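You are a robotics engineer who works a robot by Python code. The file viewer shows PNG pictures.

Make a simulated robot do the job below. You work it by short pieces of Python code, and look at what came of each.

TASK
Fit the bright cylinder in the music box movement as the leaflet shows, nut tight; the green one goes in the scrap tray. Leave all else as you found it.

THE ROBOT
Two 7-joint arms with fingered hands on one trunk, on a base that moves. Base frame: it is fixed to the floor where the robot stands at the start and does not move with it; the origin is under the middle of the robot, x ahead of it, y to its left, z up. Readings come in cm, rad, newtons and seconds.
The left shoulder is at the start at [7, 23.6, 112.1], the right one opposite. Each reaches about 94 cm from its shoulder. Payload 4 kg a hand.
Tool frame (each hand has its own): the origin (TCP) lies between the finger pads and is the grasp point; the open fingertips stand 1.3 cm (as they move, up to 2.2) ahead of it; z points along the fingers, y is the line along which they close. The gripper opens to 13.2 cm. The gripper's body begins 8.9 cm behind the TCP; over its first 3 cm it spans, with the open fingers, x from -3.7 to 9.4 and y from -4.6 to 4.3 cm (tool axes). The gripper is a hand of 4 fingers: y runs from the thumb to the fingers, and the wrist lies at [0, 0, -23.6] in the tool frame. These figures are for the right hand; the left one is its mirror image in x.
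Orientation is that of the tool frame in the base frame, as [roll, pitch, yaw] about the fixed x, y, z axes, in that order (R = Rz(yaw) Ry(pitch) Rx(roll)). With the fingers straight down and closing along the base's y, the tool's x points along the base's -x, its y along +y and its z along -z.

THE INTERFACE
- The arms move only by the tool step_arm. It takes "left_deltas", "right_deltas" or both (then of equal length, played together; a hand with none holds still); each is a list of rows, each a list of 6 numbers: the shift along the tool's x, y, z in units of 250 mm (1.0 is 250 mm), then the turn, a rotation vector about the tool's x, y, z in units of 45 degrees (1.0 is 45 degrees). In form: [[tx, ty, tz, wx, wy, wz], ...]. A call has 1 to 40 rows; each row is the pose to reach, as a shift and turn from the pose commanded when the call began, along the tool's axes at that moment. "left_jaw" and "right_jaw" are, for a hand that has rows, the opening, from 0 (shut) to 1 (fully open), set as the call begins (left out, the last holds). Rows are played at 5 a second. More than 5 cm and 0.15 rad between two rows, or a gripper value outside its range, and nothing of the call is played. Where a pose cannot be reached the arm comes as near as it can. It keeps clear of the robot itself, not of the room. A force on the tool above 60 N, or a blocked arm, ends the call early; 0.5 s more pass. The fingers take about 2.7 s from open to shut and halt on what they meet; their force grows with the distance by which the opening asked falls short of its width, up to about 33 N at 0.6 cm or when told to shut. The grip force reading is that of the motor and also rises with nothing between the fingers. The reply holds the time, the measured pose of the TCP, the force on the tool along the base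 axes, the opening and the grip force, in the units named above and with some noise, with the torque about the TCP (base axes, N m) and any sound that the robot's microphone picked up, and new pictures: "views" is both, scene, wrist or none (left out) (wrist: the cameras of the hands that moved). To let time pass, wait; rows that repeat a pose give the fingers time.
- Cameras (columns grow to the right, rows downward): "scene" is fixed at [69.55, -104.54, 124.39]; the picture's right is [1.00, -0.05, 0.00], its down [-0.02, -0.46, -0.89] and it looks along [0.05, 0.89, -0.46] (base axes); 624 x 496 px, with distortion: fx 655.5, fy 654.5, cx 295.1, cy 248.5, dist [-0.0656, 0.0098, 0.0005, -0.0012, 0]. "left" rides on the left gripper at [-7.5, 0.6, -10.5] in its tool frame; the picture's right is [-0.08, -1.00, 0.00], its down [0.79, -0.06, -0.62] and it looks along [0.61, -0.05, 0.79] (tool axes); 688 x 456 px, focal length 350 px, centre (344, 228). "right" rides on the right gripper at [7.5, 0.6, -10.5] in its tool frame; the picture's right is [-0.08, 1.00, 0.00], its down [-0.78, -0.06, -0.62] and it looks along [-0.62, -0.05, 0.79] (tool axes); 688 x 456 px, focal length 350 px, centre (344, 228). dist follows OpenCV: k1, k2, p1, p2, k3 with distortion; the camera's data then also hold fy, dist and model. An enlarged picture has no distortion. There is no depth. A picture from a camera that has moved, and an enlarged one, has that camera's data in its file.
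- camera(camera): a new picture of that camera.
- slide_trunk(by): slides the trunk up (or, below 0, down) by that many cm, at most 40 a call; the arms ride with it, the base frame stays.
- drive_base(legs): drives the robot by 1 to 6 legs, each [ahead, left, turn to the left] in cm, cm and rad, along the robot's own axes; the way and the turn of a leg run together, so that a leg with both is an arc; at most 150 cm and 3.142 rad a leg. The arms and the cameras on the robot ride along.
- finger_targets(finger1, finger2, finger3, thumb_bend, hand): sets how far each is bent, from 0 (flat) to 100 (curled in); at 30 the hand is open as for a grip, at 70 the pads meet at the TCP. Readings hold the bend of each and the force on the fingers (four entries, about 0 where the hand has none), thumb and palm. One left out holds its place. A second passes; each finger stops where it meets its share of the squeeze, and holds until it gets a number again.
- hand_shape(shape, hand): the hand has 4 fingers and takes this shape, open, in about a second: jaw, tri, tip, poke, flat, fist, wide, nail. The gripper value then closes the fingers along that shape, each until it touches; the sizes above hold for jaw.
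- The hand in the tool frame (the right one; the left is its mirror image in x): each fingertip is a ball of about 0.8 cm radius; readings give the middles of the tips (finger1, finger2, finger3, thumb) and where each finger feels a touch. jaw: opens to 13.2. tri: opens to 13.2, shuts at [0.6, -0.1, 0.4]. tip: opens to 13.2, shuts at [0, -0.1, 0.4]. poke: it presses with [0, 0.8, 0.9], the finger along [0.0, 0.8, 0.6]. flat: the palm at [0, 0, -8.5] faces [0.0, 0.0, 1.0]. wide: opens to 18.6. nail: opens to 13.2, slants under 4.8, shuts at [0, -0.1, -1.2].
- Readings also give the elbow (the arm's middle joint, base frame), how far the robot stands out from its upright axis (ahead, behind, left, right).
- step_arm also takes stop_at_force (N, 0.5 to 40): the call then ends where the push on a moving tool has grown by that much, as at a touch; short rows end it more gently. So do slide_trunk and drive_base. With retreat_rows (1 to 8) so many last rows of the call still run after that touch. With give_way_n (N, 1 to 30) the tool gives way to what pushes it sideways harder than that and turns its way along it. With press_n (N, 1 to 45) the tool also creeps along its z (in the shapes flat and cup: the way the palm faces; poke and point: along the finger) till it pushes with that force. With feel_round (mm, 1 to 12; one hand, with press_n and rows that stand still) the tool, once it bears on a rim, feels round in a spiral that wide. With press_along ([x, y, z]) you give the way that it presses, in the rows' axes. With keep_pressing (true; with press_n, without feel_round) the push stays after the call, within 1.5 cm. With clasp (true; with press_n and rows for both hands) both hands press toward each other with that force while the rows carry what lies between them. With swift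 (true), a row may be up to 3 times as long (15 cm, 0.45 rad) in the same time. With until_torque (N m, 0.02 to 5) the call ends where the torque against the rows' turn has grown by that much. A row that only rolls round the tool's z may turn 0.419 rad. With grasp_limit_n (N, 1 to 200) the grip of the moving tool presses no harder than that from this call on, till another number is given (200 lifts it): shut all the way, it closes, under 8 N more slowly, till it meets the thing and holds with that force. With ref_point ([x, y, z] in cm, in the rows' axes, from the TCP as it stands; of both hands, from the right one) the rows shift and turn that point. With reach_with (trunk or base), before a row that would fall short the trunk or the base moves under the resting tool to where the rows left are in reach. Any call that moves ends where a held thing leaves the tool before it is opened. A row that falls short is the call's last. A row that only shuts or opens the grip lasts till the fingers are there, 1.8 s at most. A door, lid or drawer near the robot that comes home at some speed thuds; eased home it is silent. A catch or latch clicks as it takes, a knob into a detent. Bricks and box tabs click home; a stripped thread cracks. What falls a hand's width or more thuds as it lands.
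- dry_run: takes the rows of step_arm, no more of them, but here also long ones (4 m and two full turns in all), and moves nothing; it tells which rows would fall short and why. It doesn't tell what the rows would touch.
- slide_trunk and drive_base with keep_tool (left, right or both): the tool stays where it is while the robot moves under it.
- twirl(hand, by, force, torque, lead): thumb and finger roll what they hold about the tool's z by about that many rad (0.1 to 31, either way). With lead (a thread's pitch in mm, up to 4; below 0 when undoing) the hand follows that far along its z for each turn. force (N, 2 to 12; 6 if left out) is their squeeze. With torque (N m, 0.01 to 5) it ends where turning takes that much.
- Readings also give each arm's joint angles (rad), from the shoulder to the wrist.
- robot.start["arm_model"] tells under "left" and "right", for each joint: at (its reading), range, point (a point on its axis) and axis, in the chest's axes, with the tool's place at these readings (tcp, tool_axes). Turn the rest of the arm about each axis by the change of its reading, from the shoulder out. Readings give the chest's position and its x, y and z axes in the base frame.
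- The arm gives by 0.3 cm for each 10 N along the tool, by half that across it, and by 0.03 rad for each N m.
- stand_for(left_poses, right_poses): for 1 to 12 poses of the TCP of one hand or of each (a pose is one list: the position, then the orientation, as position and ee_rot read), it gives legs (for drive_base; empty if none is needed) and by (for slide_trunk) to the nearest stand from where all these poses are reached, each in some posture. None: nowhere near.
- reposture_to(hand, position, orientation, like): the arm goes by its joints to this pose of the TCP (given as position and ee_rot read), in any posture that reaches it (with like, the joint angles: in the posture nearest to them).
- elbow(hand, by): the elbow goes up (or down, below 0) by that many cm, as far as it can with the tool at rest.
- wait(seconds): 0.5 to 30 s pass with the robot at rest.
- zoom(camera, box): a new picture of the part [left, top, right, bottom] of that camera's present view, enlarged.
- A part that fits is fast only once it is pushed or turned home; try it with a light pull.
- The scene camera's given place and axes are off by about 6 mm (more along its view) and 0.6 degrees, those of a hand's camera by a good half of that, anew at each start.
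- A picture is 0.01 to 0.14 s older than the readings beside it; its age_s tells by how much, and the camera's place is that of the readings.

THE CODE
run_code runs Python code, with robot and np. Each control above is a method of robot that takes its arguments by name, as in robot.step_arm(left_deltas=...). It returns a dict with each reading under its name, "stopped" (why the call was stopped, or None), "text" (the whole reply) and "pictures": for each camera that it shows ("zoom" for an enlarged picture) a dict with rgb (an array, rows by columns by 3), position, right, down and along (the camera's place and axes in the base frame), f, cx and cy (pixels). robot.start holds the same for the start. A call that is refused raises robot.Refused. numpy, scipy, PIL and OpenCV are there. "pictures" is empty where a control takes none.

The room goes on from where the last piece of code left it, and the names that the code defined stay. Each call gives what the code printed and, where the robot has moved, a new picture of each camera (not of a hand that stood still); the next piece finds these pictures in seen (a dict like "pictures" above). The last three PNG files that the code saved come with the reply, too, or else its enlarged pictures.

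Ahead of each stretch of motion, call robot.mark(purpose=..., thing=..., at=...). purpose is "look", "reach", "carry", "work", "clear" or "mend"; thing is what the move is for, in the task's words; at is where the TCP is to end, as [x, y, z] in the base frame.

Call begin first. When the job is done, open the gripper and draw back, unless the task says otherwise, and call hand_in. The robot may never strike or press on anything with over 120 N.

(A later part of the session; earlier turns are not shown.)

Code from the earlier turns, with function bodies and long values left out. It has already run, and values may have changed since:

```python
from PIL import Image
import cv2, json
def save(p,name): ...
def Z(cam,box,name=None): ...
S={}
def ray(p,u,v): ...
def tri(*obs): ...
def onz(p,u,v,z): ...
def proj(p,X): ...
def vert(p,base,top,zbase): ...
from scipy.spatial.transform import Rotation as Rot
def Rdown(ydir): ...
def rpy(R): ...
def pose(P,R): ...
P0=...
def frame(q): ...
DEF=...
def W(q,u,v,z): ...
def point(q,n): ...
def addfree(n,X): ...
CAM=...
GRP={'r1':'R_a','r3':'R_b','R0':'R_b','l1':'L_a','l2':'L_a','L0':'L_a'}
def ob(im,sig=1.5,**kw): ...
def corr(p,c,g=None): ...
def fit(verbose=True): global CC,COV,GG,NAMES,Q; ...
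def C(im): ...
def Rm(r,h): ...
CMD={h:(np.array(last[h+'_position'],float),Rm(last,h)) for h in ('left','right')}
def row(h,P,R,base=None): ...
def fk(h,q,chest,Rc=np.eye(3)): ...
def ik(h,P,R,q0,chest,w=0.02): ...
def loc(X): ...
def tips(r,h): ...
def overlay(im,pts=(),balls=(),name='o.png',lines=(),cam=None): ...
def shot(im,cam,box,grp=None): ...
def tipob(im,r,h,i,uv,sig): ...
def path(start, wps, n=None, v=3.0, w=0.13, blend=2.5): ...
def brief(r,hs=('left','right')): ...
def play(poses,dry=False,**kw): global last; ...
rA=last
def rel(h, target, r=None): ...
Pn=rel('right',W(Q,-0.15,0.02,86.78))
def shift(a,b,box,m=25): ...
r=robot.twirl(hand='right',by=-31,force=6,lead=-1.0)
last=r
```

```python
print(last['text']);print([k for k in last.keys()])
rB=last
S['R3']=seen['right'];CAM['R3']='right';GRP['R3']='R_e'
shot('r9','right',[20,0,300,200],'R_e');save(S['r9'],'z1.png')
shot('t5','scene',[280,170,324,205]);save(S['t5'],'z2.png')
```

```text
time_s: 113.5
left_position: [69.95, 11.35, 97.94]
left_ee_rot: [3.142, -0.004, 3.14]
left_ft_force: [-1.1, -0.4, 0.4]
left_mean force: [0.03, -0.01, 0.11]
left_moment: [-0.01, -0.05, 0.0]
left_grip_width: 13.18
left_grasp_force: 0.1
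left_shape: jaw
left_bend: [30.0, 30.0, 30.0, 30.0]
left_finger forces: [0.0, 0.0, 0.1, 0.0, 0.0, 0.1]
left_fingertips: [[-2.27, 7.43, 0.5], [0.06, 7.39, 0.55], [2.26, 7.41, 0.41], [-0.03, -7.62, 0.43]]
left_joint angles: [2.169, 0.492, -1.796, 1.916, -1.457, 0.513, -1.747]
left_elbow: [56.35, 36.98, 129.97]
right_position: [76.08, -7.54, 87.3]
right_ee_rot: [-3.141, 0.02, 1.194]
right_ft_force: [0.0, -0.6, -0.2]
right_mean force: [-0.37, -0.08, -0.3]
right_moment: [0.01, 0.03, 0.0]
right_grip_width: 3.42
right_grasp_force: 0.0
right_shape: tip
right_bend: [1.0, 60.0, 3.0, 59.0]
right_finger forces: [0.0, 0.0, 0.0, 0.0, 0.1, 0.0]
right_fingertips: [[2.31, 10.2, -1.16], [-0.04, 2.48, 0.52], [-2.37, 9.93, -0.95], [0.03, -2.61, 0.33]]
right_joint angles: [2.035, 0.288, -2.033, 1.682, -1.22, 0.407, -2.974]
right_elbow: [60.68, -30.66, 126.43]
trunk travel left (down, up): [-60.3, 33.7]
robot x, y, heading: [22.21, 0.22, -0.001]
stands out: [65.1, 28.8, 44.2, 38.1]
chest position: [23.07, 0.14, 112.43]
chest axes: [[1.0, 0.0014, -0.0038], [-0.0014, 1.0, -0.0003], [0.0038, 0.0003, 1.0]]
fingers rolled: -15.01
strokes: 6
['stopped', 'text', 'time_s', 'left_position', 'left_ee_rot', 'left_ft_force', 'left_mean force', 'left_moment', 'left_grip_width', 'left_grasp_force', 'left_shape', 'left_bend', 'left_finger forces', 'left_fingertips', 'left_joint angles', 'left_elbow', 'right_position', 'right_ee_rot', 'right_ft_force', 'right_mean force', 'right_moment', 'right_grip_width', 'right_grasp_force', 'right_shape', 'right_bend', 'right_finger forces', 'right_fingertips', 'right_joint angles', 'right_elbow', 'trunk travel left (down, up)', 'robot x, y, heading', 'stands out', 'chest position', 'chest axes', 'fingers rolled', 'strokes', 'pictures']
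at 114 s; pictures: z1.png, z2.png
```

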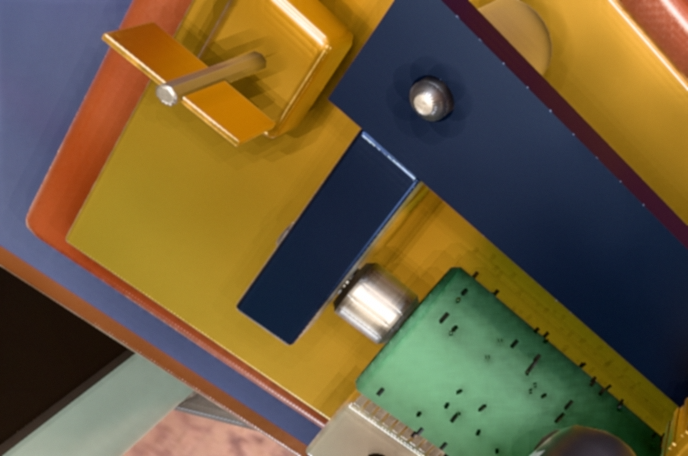

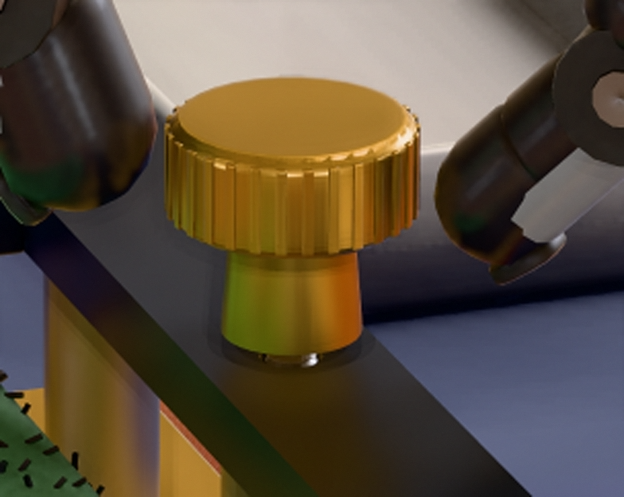

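```python
ob('r9',2,fly=(167,94),dL=(427,101),bFL=(331,98),pFL=(66,239))
ob('R3',1.2,s3=(176,204),s1=(273,270),dR=(432,265))
fit()
r=robot.twirl(hand='right',by=-31,force=6,lead=-1.0);last=r;brief(r,['right'])
shot('t3','scene',[245,135,349,218]);save(S['t3'],'z1.png')
shot('t4','right',[230,140,460,320]);save(S['t4'],'z2.png')
print('nut',shift('s2','t3',(295,245,375,335),60),'dowel',shift('s2','t3',(395,420,470,470)))
```

```text
cost 41.2 ox=76.08(0.04) oy=-7.74(0.05) th=16.22(0.17) zb=79.76(0.14) uf=-10.28(0.05) ub=1.85(0.04) vr=-11.00(0.07) vl=10.92(0.06) us=-8.78(0.04) vs=-0.02(0.03) ds=3.39(0.02) zs=81.80(0.13) vd=6.55(0.04) zd=84.91(0.13) wb=1.10(0.02) lb=7.55(0.04) zt=84.48(0.13) tb=0.84(0.05) zn=87.00(0.13) uc=-4.21(0.05) zc=83.24(0.15) var=-7.20(0.16) val=7.13(0.07) ufl=-3.22(0.03) vfl=9.36(0.05) zfl=83.75(0.13) uba=-2.76(0.07) vba=-10.53(0.10) zba=81.57(0.16) ucf=-9.75(0.04) ucb=-7.84(0.04) vcr=-4.77(0.04) vcl=4.70(0.04) zcb=81.72(0.14) m1_x=66.45(0.09) m1_y=-24.31(0.15) m1_z=77.29(0.18) yR_x=64.19(0.09) yR_y=10.87(0.12) yR_z=79.57(0.16) m2_x=51.84(0.21) m2_y=25.80(0.29) m2_z=77.15(0.25) dtip=0.06(0.11) dtipy=0.06(0.05)
scene [-0.13  0.01 -0.18] [0.26 0.41 0.1 ]
right [ 0.16 -0.04  0.72] [ 0.19 -0.24  0.24]
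left [ 0.17  0.23 -0.52] [ 0.09 -0.11 -0.12]
bad [('l1', 'bBL', [5.6, 3.2])]
t 143.9 stopped: it has come off its thread and is still held
right pos [75.99, -7.48, 87.98] loc [-0.01  0.27 87.98] rot [-3.14, 0.022, 1.026] F [-0.1, -0.2, -0.6] M [0.01, 0.0, 0.03] w 2.28 g 5.9 ff [0.0, 5.8, 0.0, 0.0, 5.7, 0.0]
   tips [[2.3, 7.65, 0.35], [0.02, 2.01, 0.56], [-2.34, 7.98, 0.42], [0.06, -2.07, 0.29]] q [2.079, 0.272, -2.08, 1.691, -1.175, 0.449, -2.787]
  > right_touch: [-, [-0.01, 1.35, 0.55], -, [0.03, -1.19, 0.32]]
  > fingers rolled: -6.109
  > strokes: 3
  > stopped: it has come off its thread and is still held
nut (-5.07, -37.43, 0.85) dowel (0.18, -0.12, 0.96)
at 144 s; pictures: scene, right, z1.png, z2.png
```

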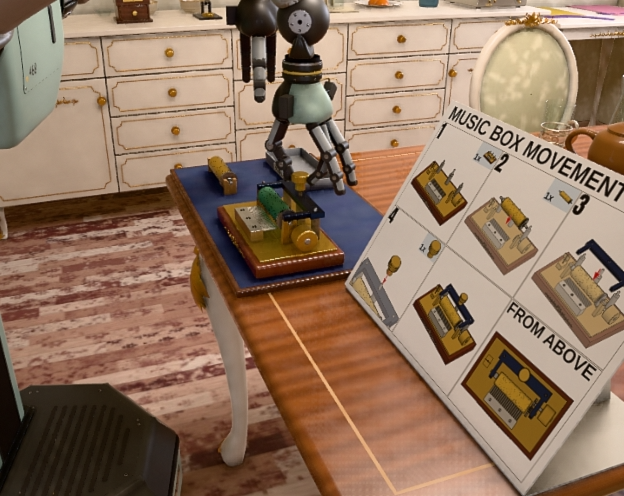

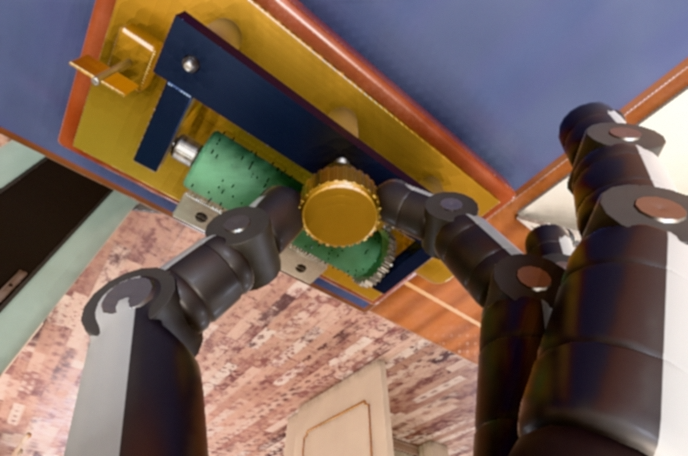

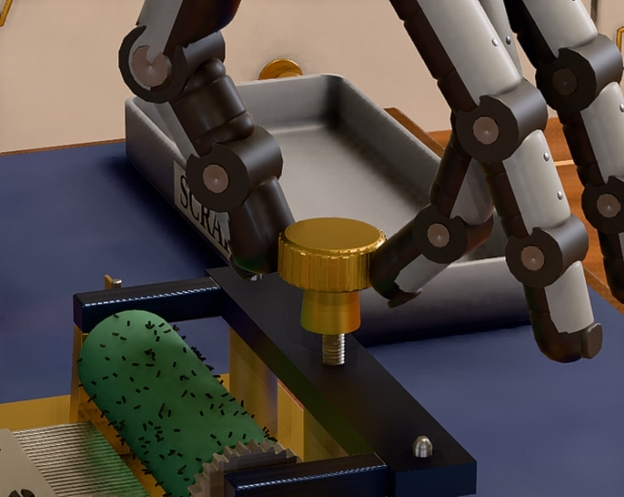

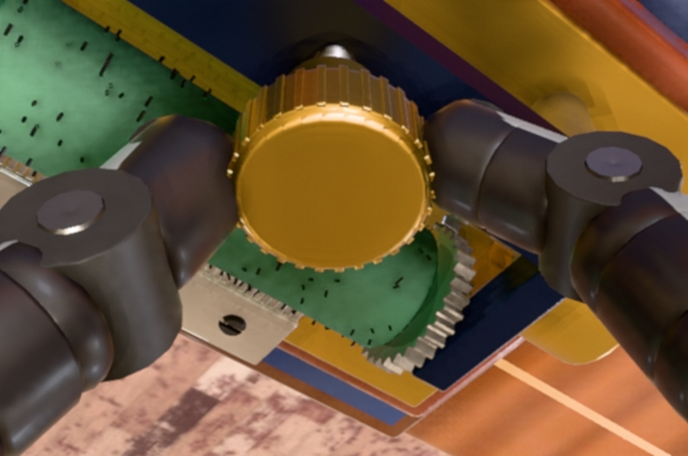

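```python
rN=last;S['R4']=seen['right'];CAM['R4']='right';GRP['R4']='R_f';S['nutheld0']=S['t4']
O,U,V=frame(Q)
CMD['right']=(np.array(last['right_position'],float),Rm(last,'right'))
Rz=lambda a:Rot.from_rotvec([0,0,a]).as_matrix()
P1,R1=CMD['right']
RN=Rz(np.radians(Q['th'])-1.026)@R1
PN=W(Q,8.5,2,80.5)
ps=path(CMD['right'],[(P1+[0,0,3.0],R1),(W(Q,8.0,2,90.0),Rz(-0.6)@R1),(W(Q,8.5,2,86),RN),(PN,RN)],v=2.4,blend=1.6)
print(len(ps));play({'right':ps},dry=True)
robot.mark(purpose='carry',thing='nut',at=W(Q,8.5,2,79.75).tolist())
r=play({'right':ps})
shot('n1','scene',[290,170,394,253]);save(S['n1'],'z1.png')
shot('n2','right',[230,140,460,320]);save(S['n2'],'z2.png')
shot('n3','scene',[250,168,354,251]);save(S['n3'],'z3.png')
```

```text
15
every row is in reach
right fingertips at the last pose, as now bent (base frame): [[88.1, -10.4, 80.0], [84.2, -5.5, 79.9], [83.7, -11.8, 80.1], [83.1, -1.5, 80.1]]
t 147.1 stopped: None
right pos [83.64, -3.39, 80.28] loc [ 8.47  2.06 80.28] rot [3.14, 0.018, 0.282] F [0.2, -0.8, -1.8] M [0.0, 0.07, 0.0] w 2.24 g 32.8 ff [0.0, 30.9, 0.1, 0.1, 30.9, 0.1]
   tips [[2.27, 7.86, 0.48], [0.01, 1.82, 0.56], [-2.34, 7.98, 0.42], [-0.03, -1.86, 0.3]] q [1.855, 0.052, -2.136, 1.222, -1.152, 0.459, -2.241]
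  > right_touch: [-, [0.05, 1.38, 0.57], -, [0.0, -1.3, 0.28]]
  > right joints allow a turn about the tool's z of: [5.411, -1.047]
at 147 s; pictures: scene, right, z1.png, z2.png, z3.png
```

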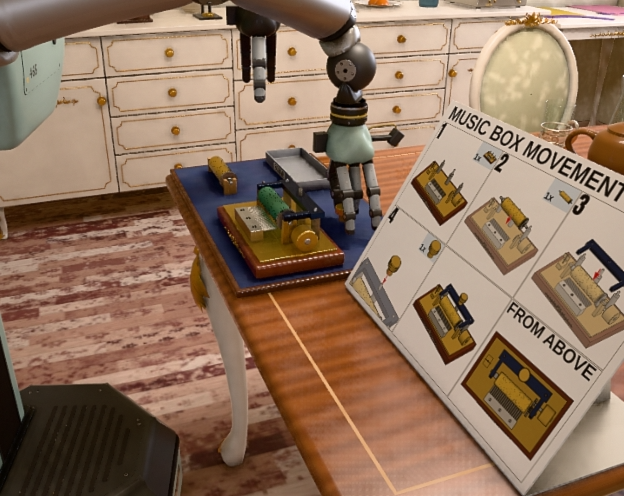

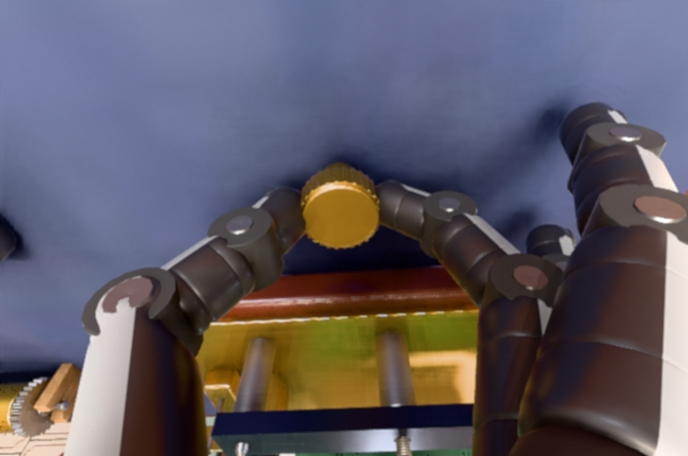

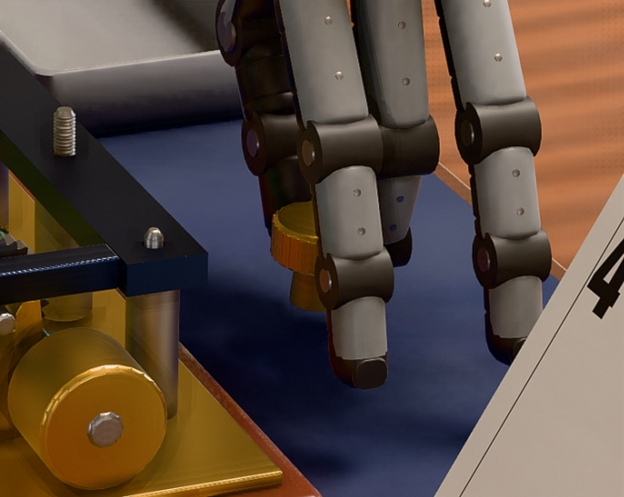

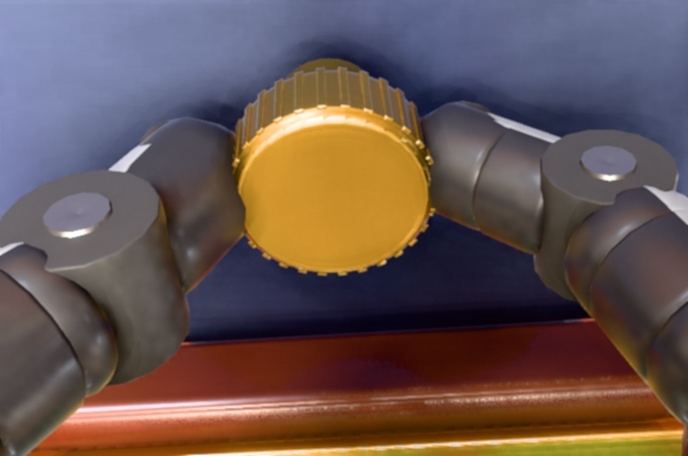

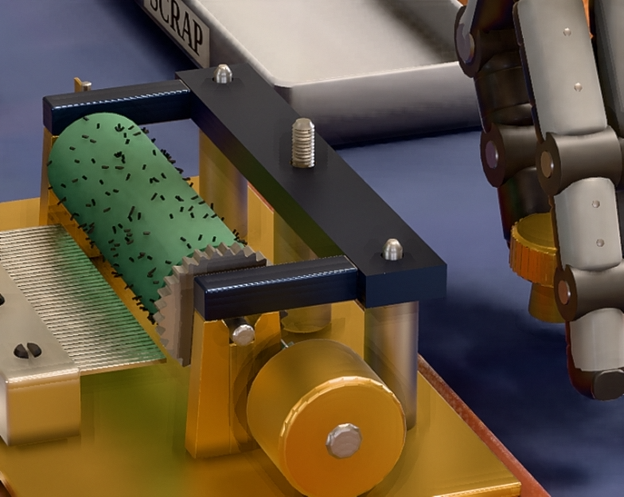

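```python
P1,R1=CMD['right']
r=play({'right':[(P1-[0,0,0.12*i],R1) for i in range(1,11)]},stop_at_force=3,grasp_limit_n=10)
shot('n1','scene',[290,170,394,253]);save(S['n1'],'z1.png')
shot('n2','right',[230,140,460,320]);save(S['n2'],'z2.png')
```

```text
t 149.7 stopped: stopped in row 10 (right hand): the force on the tool changed by as much as was asked; the commanded pose now lies on the row's line, as far along as the tool got
right pos [83.65, -3.46, 79.5] loc [ 8.46  1.99 79.5 ] rot [3.141, 0.018, 0.282] F [-0.7, -0.5, -1.2] M [0.0, 0.0, 0.0] w 2.16 g 9.6 ff [0.1, 10.0, 0.0, 0.0, 10.4, 0.0]
   tips [[2.26, 7.66, 0.36], [0.01, 1.82, 0.56], [-2.27, 7.78, 0.42], [-0.02, -2.13, 0.49]] q [1.841, 0.052, -2.142, 1.215, -1.141, 0.452, -2.243]
  > right_touch: [-, [0.01, 1.37, 0.52], -, [0.02, -1.45, 0.49]]
  > right joints allow a turn about the tool's z of: [5.411, -1.047]
  > stopped in row 10 (right hand): the force on the tool changed by as much as was asked; the commanded pose now lies on the row's line, as far along as the tool got
at 150 s; pictures: scene, right, z1.png, z2.png
```

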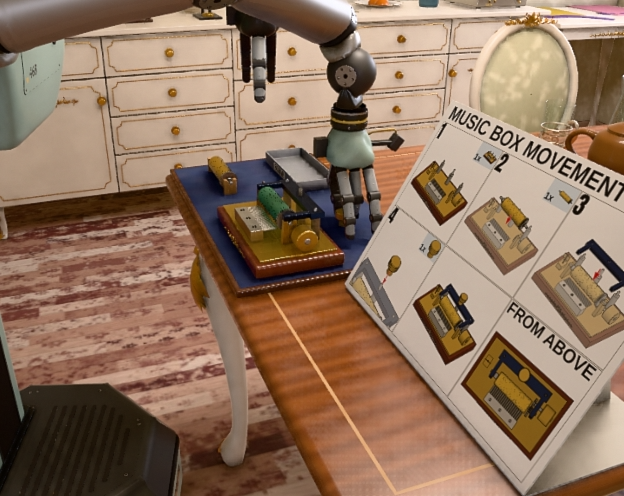

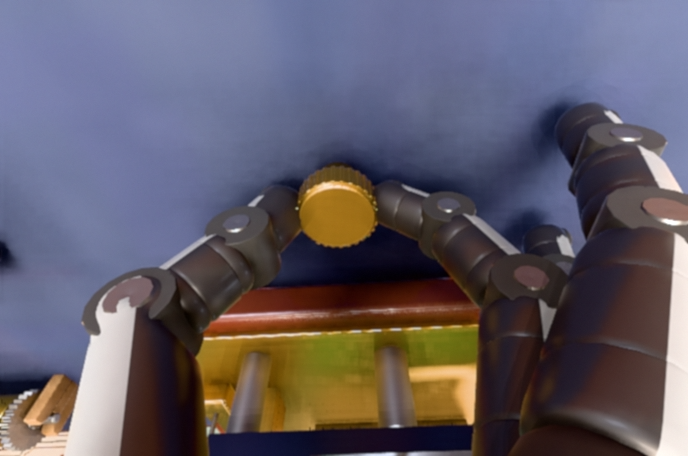

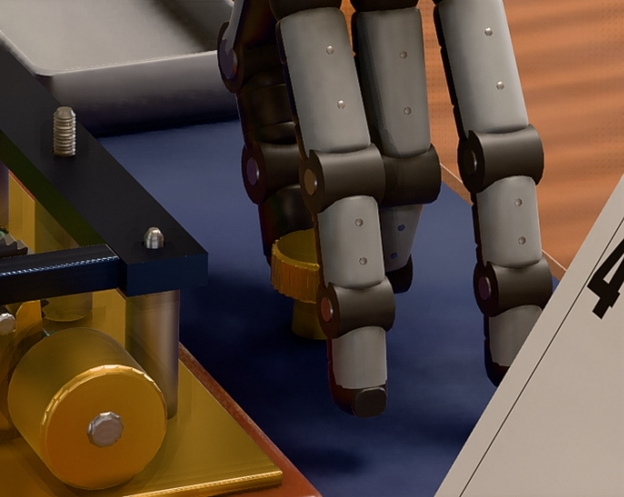

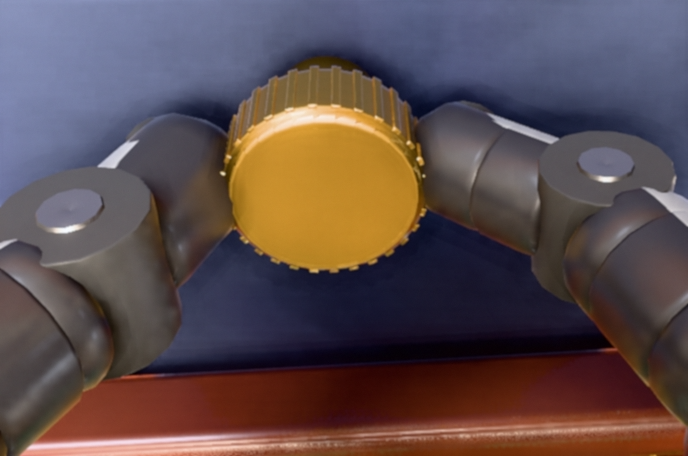

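```python
rNut=last;NUTPOSE=(CMD['right'][0].copy(),CMD['right'][1].copy());S['nutheld1']=S['n2']
P1,R1=CMD['right']
RB=Rot.from_rotvec(V*np.radians(4)).as_matrix()@Rdown(-U)
print('tool z of the bridge grasp',RB[:,2],RB[:,2]@U)
ps=[(P1,R1)]*2+path(CMD['right'],[(P1+[0,0,4],R1),(W(Q,7.5,1.8,88.5),Rz(-0.35)@R1),(W(Q,0.05,0,89.5),RB)],v=2.4,w=0.14,blend=2.0)
print(len(ps))
robot.mark(purpose='clear',thing='nut',at=(P1+[0,0,4]).tolist())
r=play({'right':ps[:2]},right_jaw=4.2/13.2)
robot.mark(purpose='reach',thing='bridge',at=W(Q,0,0,84.65).tolist())
r=play({'right':ps[2:]})
r=robot.hand_shape(shape='jaw',hand='right');last=r
r=play({'right':path(CMD['right'],[(W(Q,0.05,0,86.2),RB)],n=9)},right_jaw=3.0/13.2)
shot('b1','scene',[245,150,369,249]);save(S['b1'],'z1.png')
shot('b2','right',[215,110,475,300],'R_g');save(S['b2'],'z2.png')
```

```text
tool z of the bridge grasp [-0.07 -0.02 -1.  ] -0.0697564737441253
22
t 151.6 stopped: None
right pos [83.7, -3.45, 79.63] loc [ 8.52  1.99 79.63] rot [3.14, 0.018, 0.282] F [-0.7, 0.1, -0.2] M [-0.01, -0.01, 0.0] w 4.05 g 0.0 ff [0.1, 0.0, 0.0, 0.1, 0.1, 0.0]
   tips [[2.29, 10.2, -1.05], [-0.03, 2.87, 0.48], [-2.33, 10.36, -1.27], [-0.01, -3.06, 0.36]] q [1.841, 0.052, -2.142, 1.218, -1.141, 0.45, -2.241]
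  > left_mean force: [-0.01, -0.09, 0.02]
  > right_mean force: [-0.22, 0.27, 0.43]
  > right joints allow a turn about the tool's z of: [5.411, -1.047]
t 155.9 stopped: None
right pos [76.13, -7.81, 89.5] loc [ 0.03 -0.08 89.5 ] rot [3.069, 0.001, -1.289] F [0.3, 0.5, -0.9] M [0.0, -0.02, 0.02] w 4.05 g 0.1 ff [0.1, 0.0, 0.0, 0.0, 0.1, 0.1]
   tips [[2.36, 10.12, -1.06], [-0.03, 2.87, 0.48], [-2.33, 10.36, -1.27], [-0.01, -3.06, 0.36]] q [2.072, 0.265, -2.049, 1.613, -1.255, 0.527, -0.553]
  > right joints allow a turn about the tool's z of: [3.491, -2.618]
t 159.1 stopped: None
right pos [76.3, -7.66, 86.21] loc [ 0.23  0.02 86.21] rot [3.068, 0.002, -1.287] F [0.0, 0.2, 0.6] M [0.01, 0.0, 0.01] w 3.72 g 0.1 ff [0.0, 0.1, 0.1, 0.1, 0.0, 0.0]
   tips [[2.26, 2.43, 0.49], [-0.04, 2.26, 0.53], [-2.28, 2.31, 0.56], [0.0, -3.11, 0.35]] q [2.032, 0.255, -2.086, 1.618, -1.199, 0.487, -0.534]
  > right joints allow a turn about the tool's z of: [3.491, -2.618]
at 159 s; pictures: scene, right, z1.png, z2.png
```

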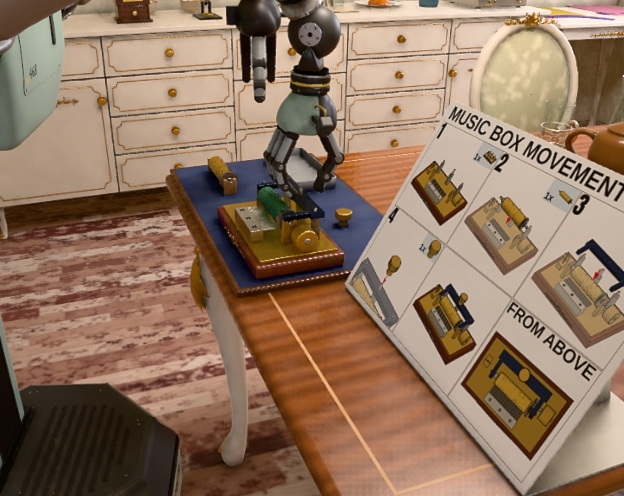

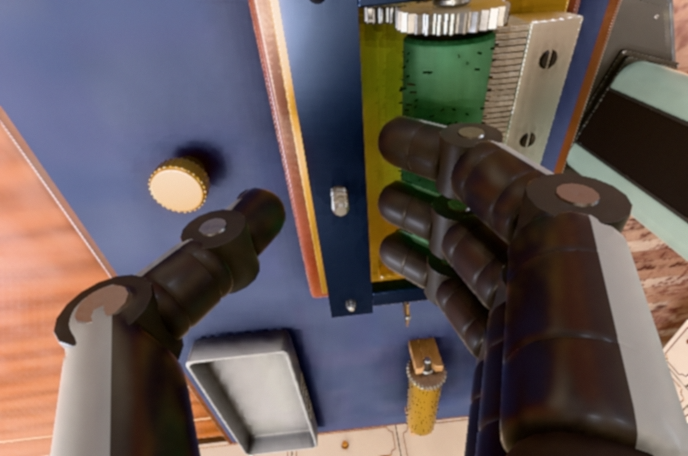

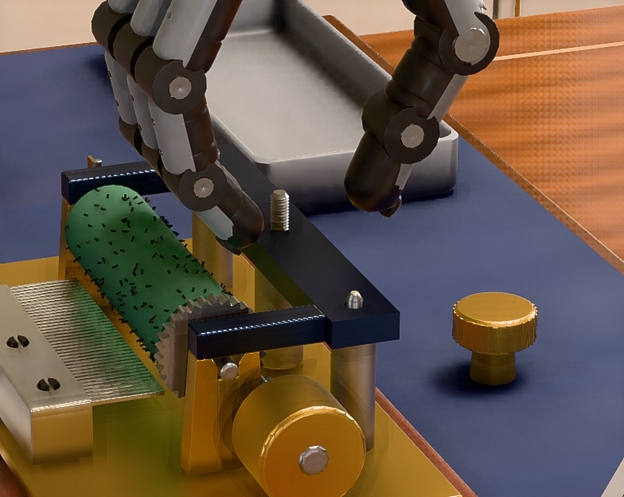

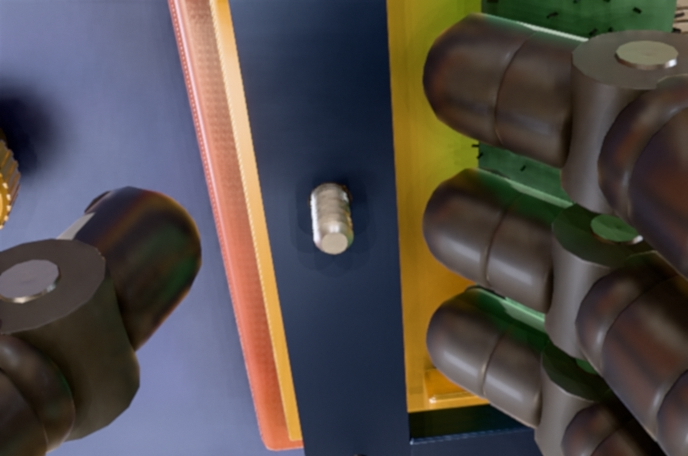

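```python
rG=last
S['R5']=seen['right'];CAM['R5']='right';GRP['R5']='R_g'
P0['zst']=85.7;DEF['stud']='0,0,zst'
addfree('nutm',[83.7,-3.4,79.7])
ob('b2',2,stud=(335,243));ob('b1',2,stud=(279,193),nutm=(495,307),dR=(354,291));ob('n3',2,stud=(303,121))
ob('R5',1,nutm=(178,189),dL=(351,308),bBL=(333,316),bFL=(372,314),s1=(548,59),s2=(528,139),fly=(408,319),yR=(427,364))
fit();O,U,V=frame(Q)
c=C('b2');T=tips(rG,'right');print([loc(t) for t in T])
for i,uv in ((0,(423,78)),(1,(423,218)),(2,(427,340)),(3,(202,250))): print(i,loc(onz(c,*uv,T[i][2]-.1)))
print('edges',[loc(onz(c,*uv,Q['zt'])) for uv in [(387,20),(397,218),(409,420),(232,20),(267,230),(302,440)]])
print(loc(point(Q,'nutm')),loc(rG['right_position']))
```

```text
cost 51.9 ox=76.09(0.03) oy=-7.74(0.05) th=16.19(0.16) zb=79.76(0.14) uf=-10.28(0.05) ub=1.85(0.04) vr=-11.02(0.06) vl=10.92(0.06) us=-8.78(0.04) vs=-0.04(0.03) ds=3.39(0.02) zs=81.80(0.13) vd=6.54(0.04) zd=84.90(0.13) wb=1.09(0.01) lb=7.54(0.04) zt=84.48(0.13) tb=0.84(0.05) zn=87.00(0.13) uc=-4.21(0.05) zc=83.23(0.15) var=-7.21(0.16) val=7.12(0.07) ufl=-3.21(0.03) vfl=9.36(0.05) zfl=83.76(0.13) uba=-2.76(0.06) vba=-10.55(0.10) zba=81.56(0.16) ucf=-9.75(0.04) ucb=-7.83(0.04) vcr=-4.78(0.04) vcl=4.68(0.04) zcb=81.72(0.13) m1_x=66.46(0.09) m1_y=-24.32(0.15) m1_z=77.29(0.18) yR_x=64.25(0.09) yR_y=10.88(0.12) yR_z=79.64(0.16) m2_x=51.91(0.21) m2_y=25.77(0.29) m2_z=77.17(0.25) dtip=0.07(0.11) dtipy=0.05(0.05) zst=85.70(0.13) nutm_x=83.64(0.08) nutm_y=-3.89(0.14) nutm_z=79.83(0.18)
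scene [-0.22  0.13 -0.1 ] [0.32 0.47 0.12]
right [ 0.2  -0.02  0.71] [ 0.23 -0.28  0.21]
left [ 0.17  0.22 -0.53] [ 0.11 -0.1  -0.1 ]
bad [('l1', 'bBL', [5.3, 3.9]), ('R5', 'bBL', [-1.7, 1.4]), ('R5', 'yR', [0.9, -2.5])]
[array([-2.23, -2.25, 85.9 ]), array([-2.07,  0.05, 85.85]), array([-2.12,  2.29, 85.83]), array([ 3.3 ,  0.02, 85.63])]
0 [-1.39 -2.54 85.8 ]
1 [-1.35 -0.29 85.75]
2 [-1.36  2.17 85.73]
3 [ 2.03 -0.   85.53]
edges [array([-1.08, -2.87, 84.48]), array([-1.09,  0.51, 84.48]), array([-1.13,  5.43, 84.48]), array([ 1.09, -3.11, 84.48]), array([ 1.09,  0.46, 84.48]), array([ 1.08,  5.67, 84.48])]
[ 8.33  1.59 79.83] [ 0.23  0.02 86.21]
at 159 s; pictures: none, as the robot has not moved
```

```python
Pg=CMD['right'][0]+0.12*U-[0,0,1.56]
r=play({'right':path(CMD['right'],[(Pg,RB)],n=6)},stop_at_force=3)
if not r['stopped']:
    r=play({'right':[(Pg,RB)]},right_jaw=0,grasp_limit_n=15)
shot('b3','scene',[245,150,369,249]);save(S['b3'],'z1.png')
shot('b4','right',[215,110,475,300]);save(S['b4'],'z2.png')
```

```text
t 160.8 stopped: None
right pos [76.34, -7.63, 84.71] loc [ 0.27  0.03 84.71] rot [3.068, 0.002, -1.287] F [0.1, -0.9, 0.4] M [0.03, 0.03, -0.01] w 3.07 g 0.1 ff [0.5, 0.1, 0.0, 0.1, 0.1, 0.1]
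   tips [[2.34, 2.23, 0.57], [-0.04, 2.26, 0.53], [-2.28, 2.31, 0.56], [0.0, -2.37, 0.29]] q [2.0, 0.25, -2.094, 1.611, -1.182, 0.461, -0.531]
  > right_touch: [[2.31, 3.17, 0.65], -, -, -]
  > right joints allow a turn about the tool's z of: [3.491, -2.618]
t 162.3 stopped: None
right pos [76.3, -7.82, 84.77] loc [ 0.18 -0.14 84.77] rot [3.066, 0.002, -1.287] F [-2.7, -0.3, 0.0] M [0.0, 0.02, 0.01] w 1.84 g 14.6 ff [5.2, 4.9, 5.0, 0.0, 12.6, 0.1]
   tips [[2.33, 1.66, 0.51], [-0.06, 1.72, 0.47], [-2.29, 1.67, 0.49], [-0.01, -1.73, 0.29]] q [2.0, 0.25, -2.094, 1.613, -1.182, 0.461, -0.531]
  > left_mean force: [0.07, 0.07, 0.01]
  > right_mean force: [-1.19, -0.42, 0.34]
  > right_touch: [[2.34, 1.22, 0.48], [0.03, 1.22, 0.52], [-2.29, 1.2, 0.44], [-0.03, -1.02, 0.34]]
  > right joints allow a turn about the tool's z of: [3.491, -2.618]
at 162 s; pictures: scene, right, z1.png, z2.png
```

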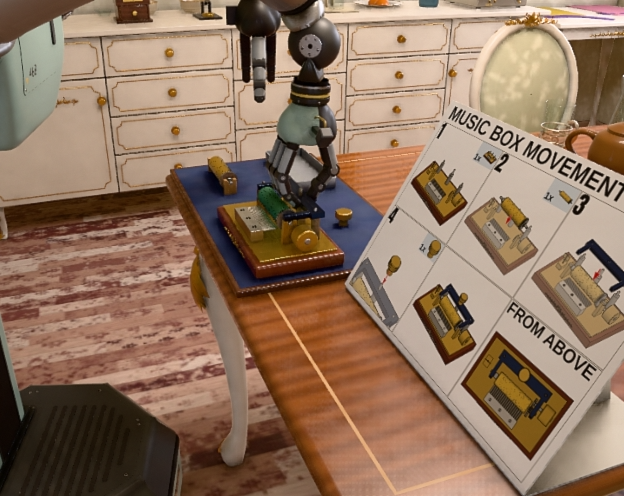

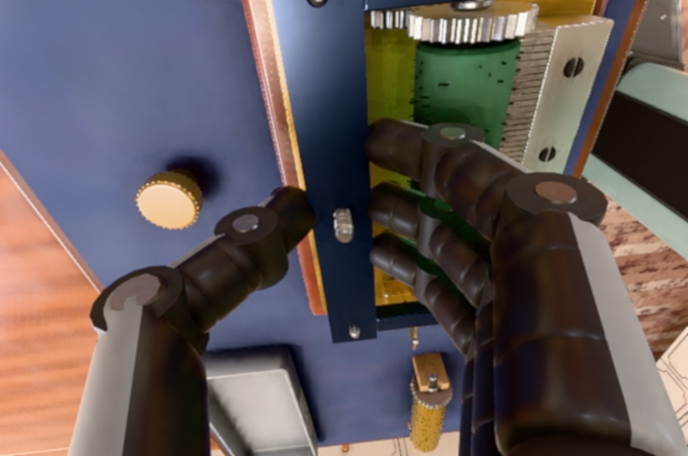

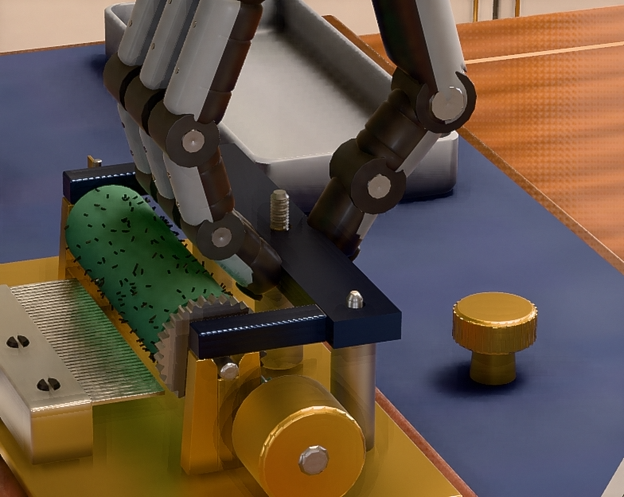

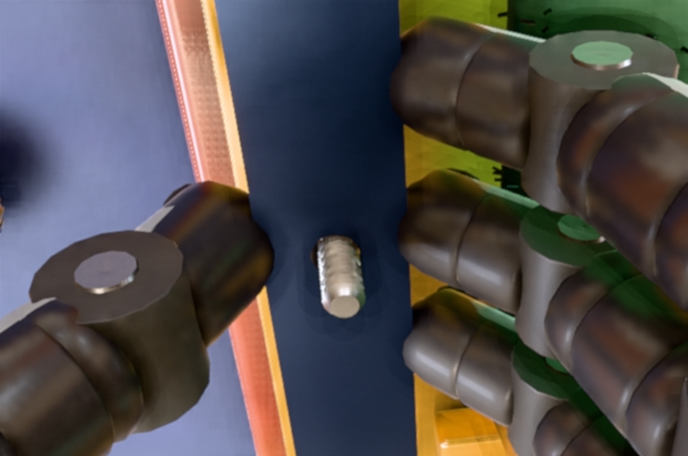

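```python
rBr=last;BRPOSE=(CMD['right'][0].copy(),CMD['right'][1].copy());S['Rbr0']=seen['right']
shot('bd0','right',[300,290,420,370]);shot('bs0','scene',[250,168,354,251])
robot.mark(purpose='carry',thing='bridge',at=W(Q,-2,-17,93).tolist())
P1,R1=BRPOSE
r=play({'right':[(P1+[0,0,z],R1) for z in (.15,.4,.75,1.15,1.6,2.1,2.6,3.0)]},stop_at_force=8)
shot('b5','scene',[245,150,369,249]);save(S['b5'],'z1.png')
shot('b6','right',[215,110,475,300]);save(S['b6'],'z2.png')
shot('bd1','right',[300,290,420,370])
Image.fromarray(np.hstack([S['bd0']['rgb'],S['bd1']['rgb']]).astype(np.uint8)).save('z3.png')
```

```text
t 164.3 stopped: None
right pos [76.29, -7.73, 87.67] loc [ 0.2  -0.05 87.67] rot [3.068, 0.002, -1.287] F [-0.7, -0.2, -1.1] M [0.0, -0.01, 0.0] w 1.82 g 15.0 ff [4.9, 4.2, 4.9, 0.1, 14.0, 0.1]
   tips [[2.33, 1.66, 0.51], [-0.06, 1.72, 0.47], [-2.29, 1.67, 0.49], [-0.01, -1.73, 0.29]] q [2.051, 0.257, -2.072, 1.611, -1.222, 0.508, -0.545]
  > right_touch: [[2.23, 1.09, 0.46], [-0.07, 1.09, 0.46], [-2.27, 1.16, 0.46], [0.05, -1.08, 0.47]]
  > right joints allow a turn about the tool's z of: [3.491, -2.618]
at 164 s; pictures: scene, right, z1.png, z2.png, z3.png
```

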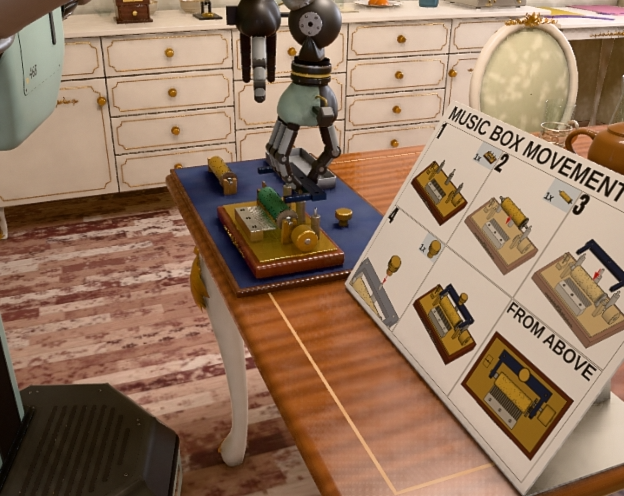

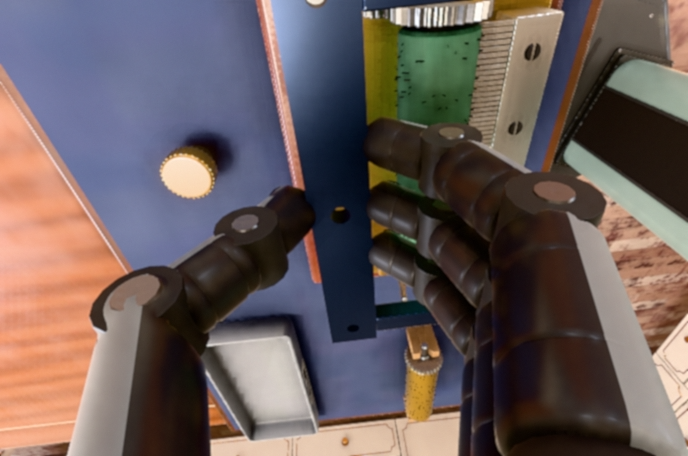

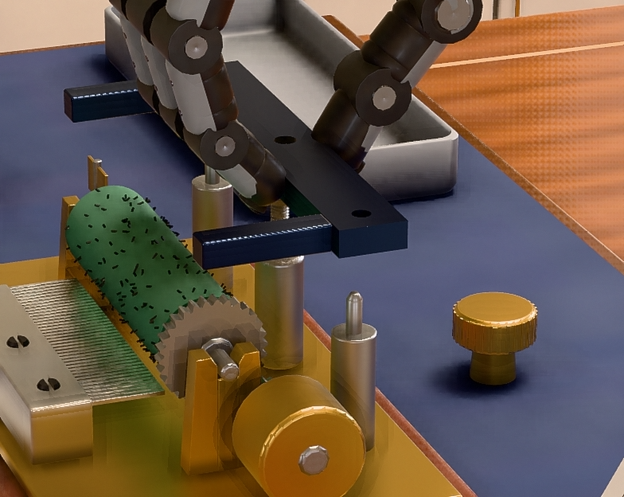

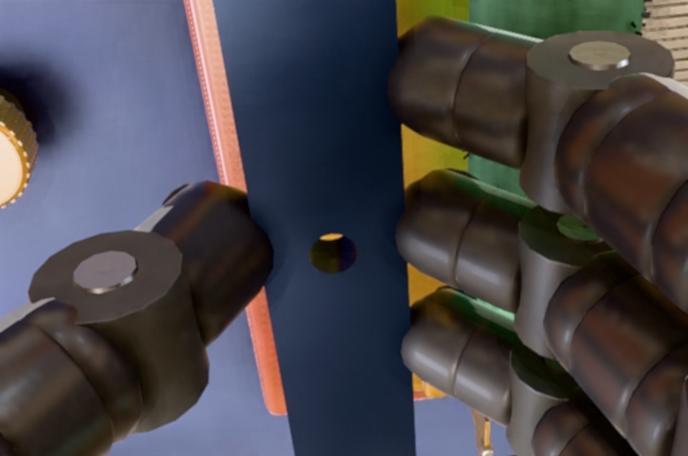

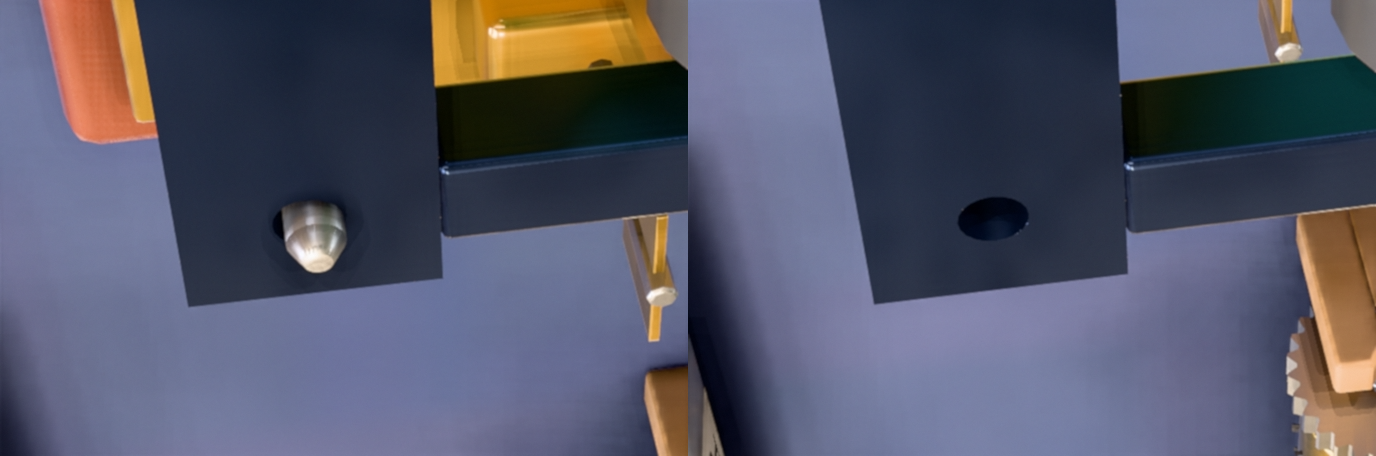

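```python
S['Rbr1']=seen['right'];rBr1=last
RL=Rdown(-U)
CMD['left']=(np.array(last['left_position'],float),Rm(last,'left'))
PA=W(Q,-5,-19,96)
P1,R1=CMD['right']
n=21
psR=path(CMD['right'],[(P1+[0,0,3],R1),(PA,R1)],n=15);psR+= [psR[-1]]*(n-15)
PG=W(Q,Q['uc']-0.15,1.8,87.5)
psL=path(CMD['left'],[(W(Q,-4,5,93),Rz(-0.3)@RL),(PG,RL)],n=n)
play({'right':psR,'left':psL},dry=True)
print(max(Rot.from_matrix(a[1].T@b[1]).magnitude() for a,b in zip(psL,psL[1:])))
for a,b in list(zip(psL,psR))[::2]: print(loc(a[0]),loc(b[0]))
```

```text
every row is in reach
left fingertips at the last pose, as now bent (base frame): [[63.6, -7.1, 87.1], [64.2, -9.3, 87.1], [64.9, -11.5, 87.1], [78.6, -5.1, 87.2]]
right fingertips at the last pose, as now bent (base frame): [[75.6, -30.2, 95.7], [75.0, -28.0, 95.7], [74.3, -25.8, 95.7], [78.2, -27.0, 95.6]]
0.13239690989197267
[-0.6  19.92 97.9 ] [ 0.16 -0.   87.94]
[-0.8  19.05 97.61] [ 0.06 -0.4  89.76]
[-1.16 17.47 97.1 ] [-0.61 -2.86 91.45]
[-1.63 15.39 96.41] [-1.74 -7.02 92.62]
[-2.18 12.98 95.62] [ -2.92 -11.33  93.84]
[-2.76 10.43 94.78] [ -3.96 -15.18  94.92]
[-3.33  7.93 93.96] [ -4.71 -17.94  95.7 ]
[-3.84  5.65 93.12] [ -5. -19.  96.]
[-4.15  3.68 90.73] [ -5. -19.  96.]
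[-4.3   2.3  88.37] [ -5. -19.  96.]
[-4.36  1.8  87.5 ] [ -5. -19.  96.]
at 164 s; pictures: scene
```

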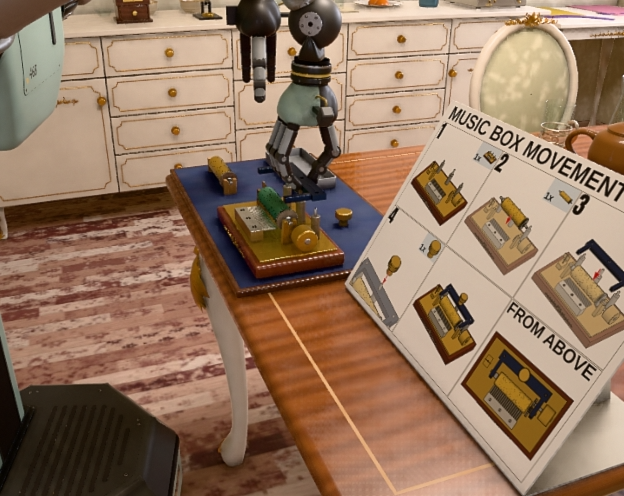

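```python
robot.mark(purpose='reach',thing='green cylinder',at=W(Q,Q['uc'],1.8,83.6).tolist())
r=play({'right':psR,'left':psL},left_jaw=4.0/13.2)
rH=last
S['L1']=seen['left'] if False else robot.camera(camera='left')['pictures']['left'];CAM['L1']='left';GRP['L1']='L_b'
shot('g1','scene',[225,150,349,249]);save(S['g1'],'z1.png')
shot('g2','left',[200,0,500,200],'L_b');save(S['g2'],'z2.png')
shot('g3','left',[200,160,500,360],'L_b');save(S['g3'],'z3.png')
```

```text
t 169.7 stopped: None
right pos [76.7, -27.52, 95.97] loc [ -4.93 -19.17  95.97] rot [3.068, 0.004, -1.287] F [-0.1, 0.8, -1.4] M [0.01, -0.04, 0.0] w 1.81 g 15.4 ff [4.9, 4.2, 4.8, 0.0, 13.9, 0.1]
   tips [[2.33, 1.66, 0.51], [-0.06, 1.72, 0.47], [-2.29, 1.67, 0.49], [-0.01, -1.73, 0.29]] q [2.339, 0.592, -2.316, 1.667, -1.325, 0.63, -0.962]
left pos [71.36, -7.23, 87.65] loc [-4.4   1.81 87.65] rot [3.139, -0.001, -1.282] F [-0.1, 0.4, 0.1] M [0.02, -0.04, -0.02] w 3.91 g 0.1 ff [0.1, 0.1, 0.1, 0.0, 0.1, 0.0]
   tips [[-2.27, 2.86, 0.57], [-0.05, 2.79, 0.64], [2.32, 2.77, 0.63], [-0.02, -2.92, 0.3]] q [2.005, -0.033, -1.909, 1.566, -1.216, 0.433, 0.318]
  > right_touch: [[2.35, 1.04, 0.55], [-0.06, 1.1, 0.46], [-2.27, 1.13, 0.47], [0.01, -1.1, 0.41]]
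  > left joints allow a turn about the tool's z of: [3.491, -2.793]
  > right joints allow a turn about the tool's z of: [4.014, -2.094]
at 170 s; pictures: scene, right, left, z1.png, z2.png, z3.png
```

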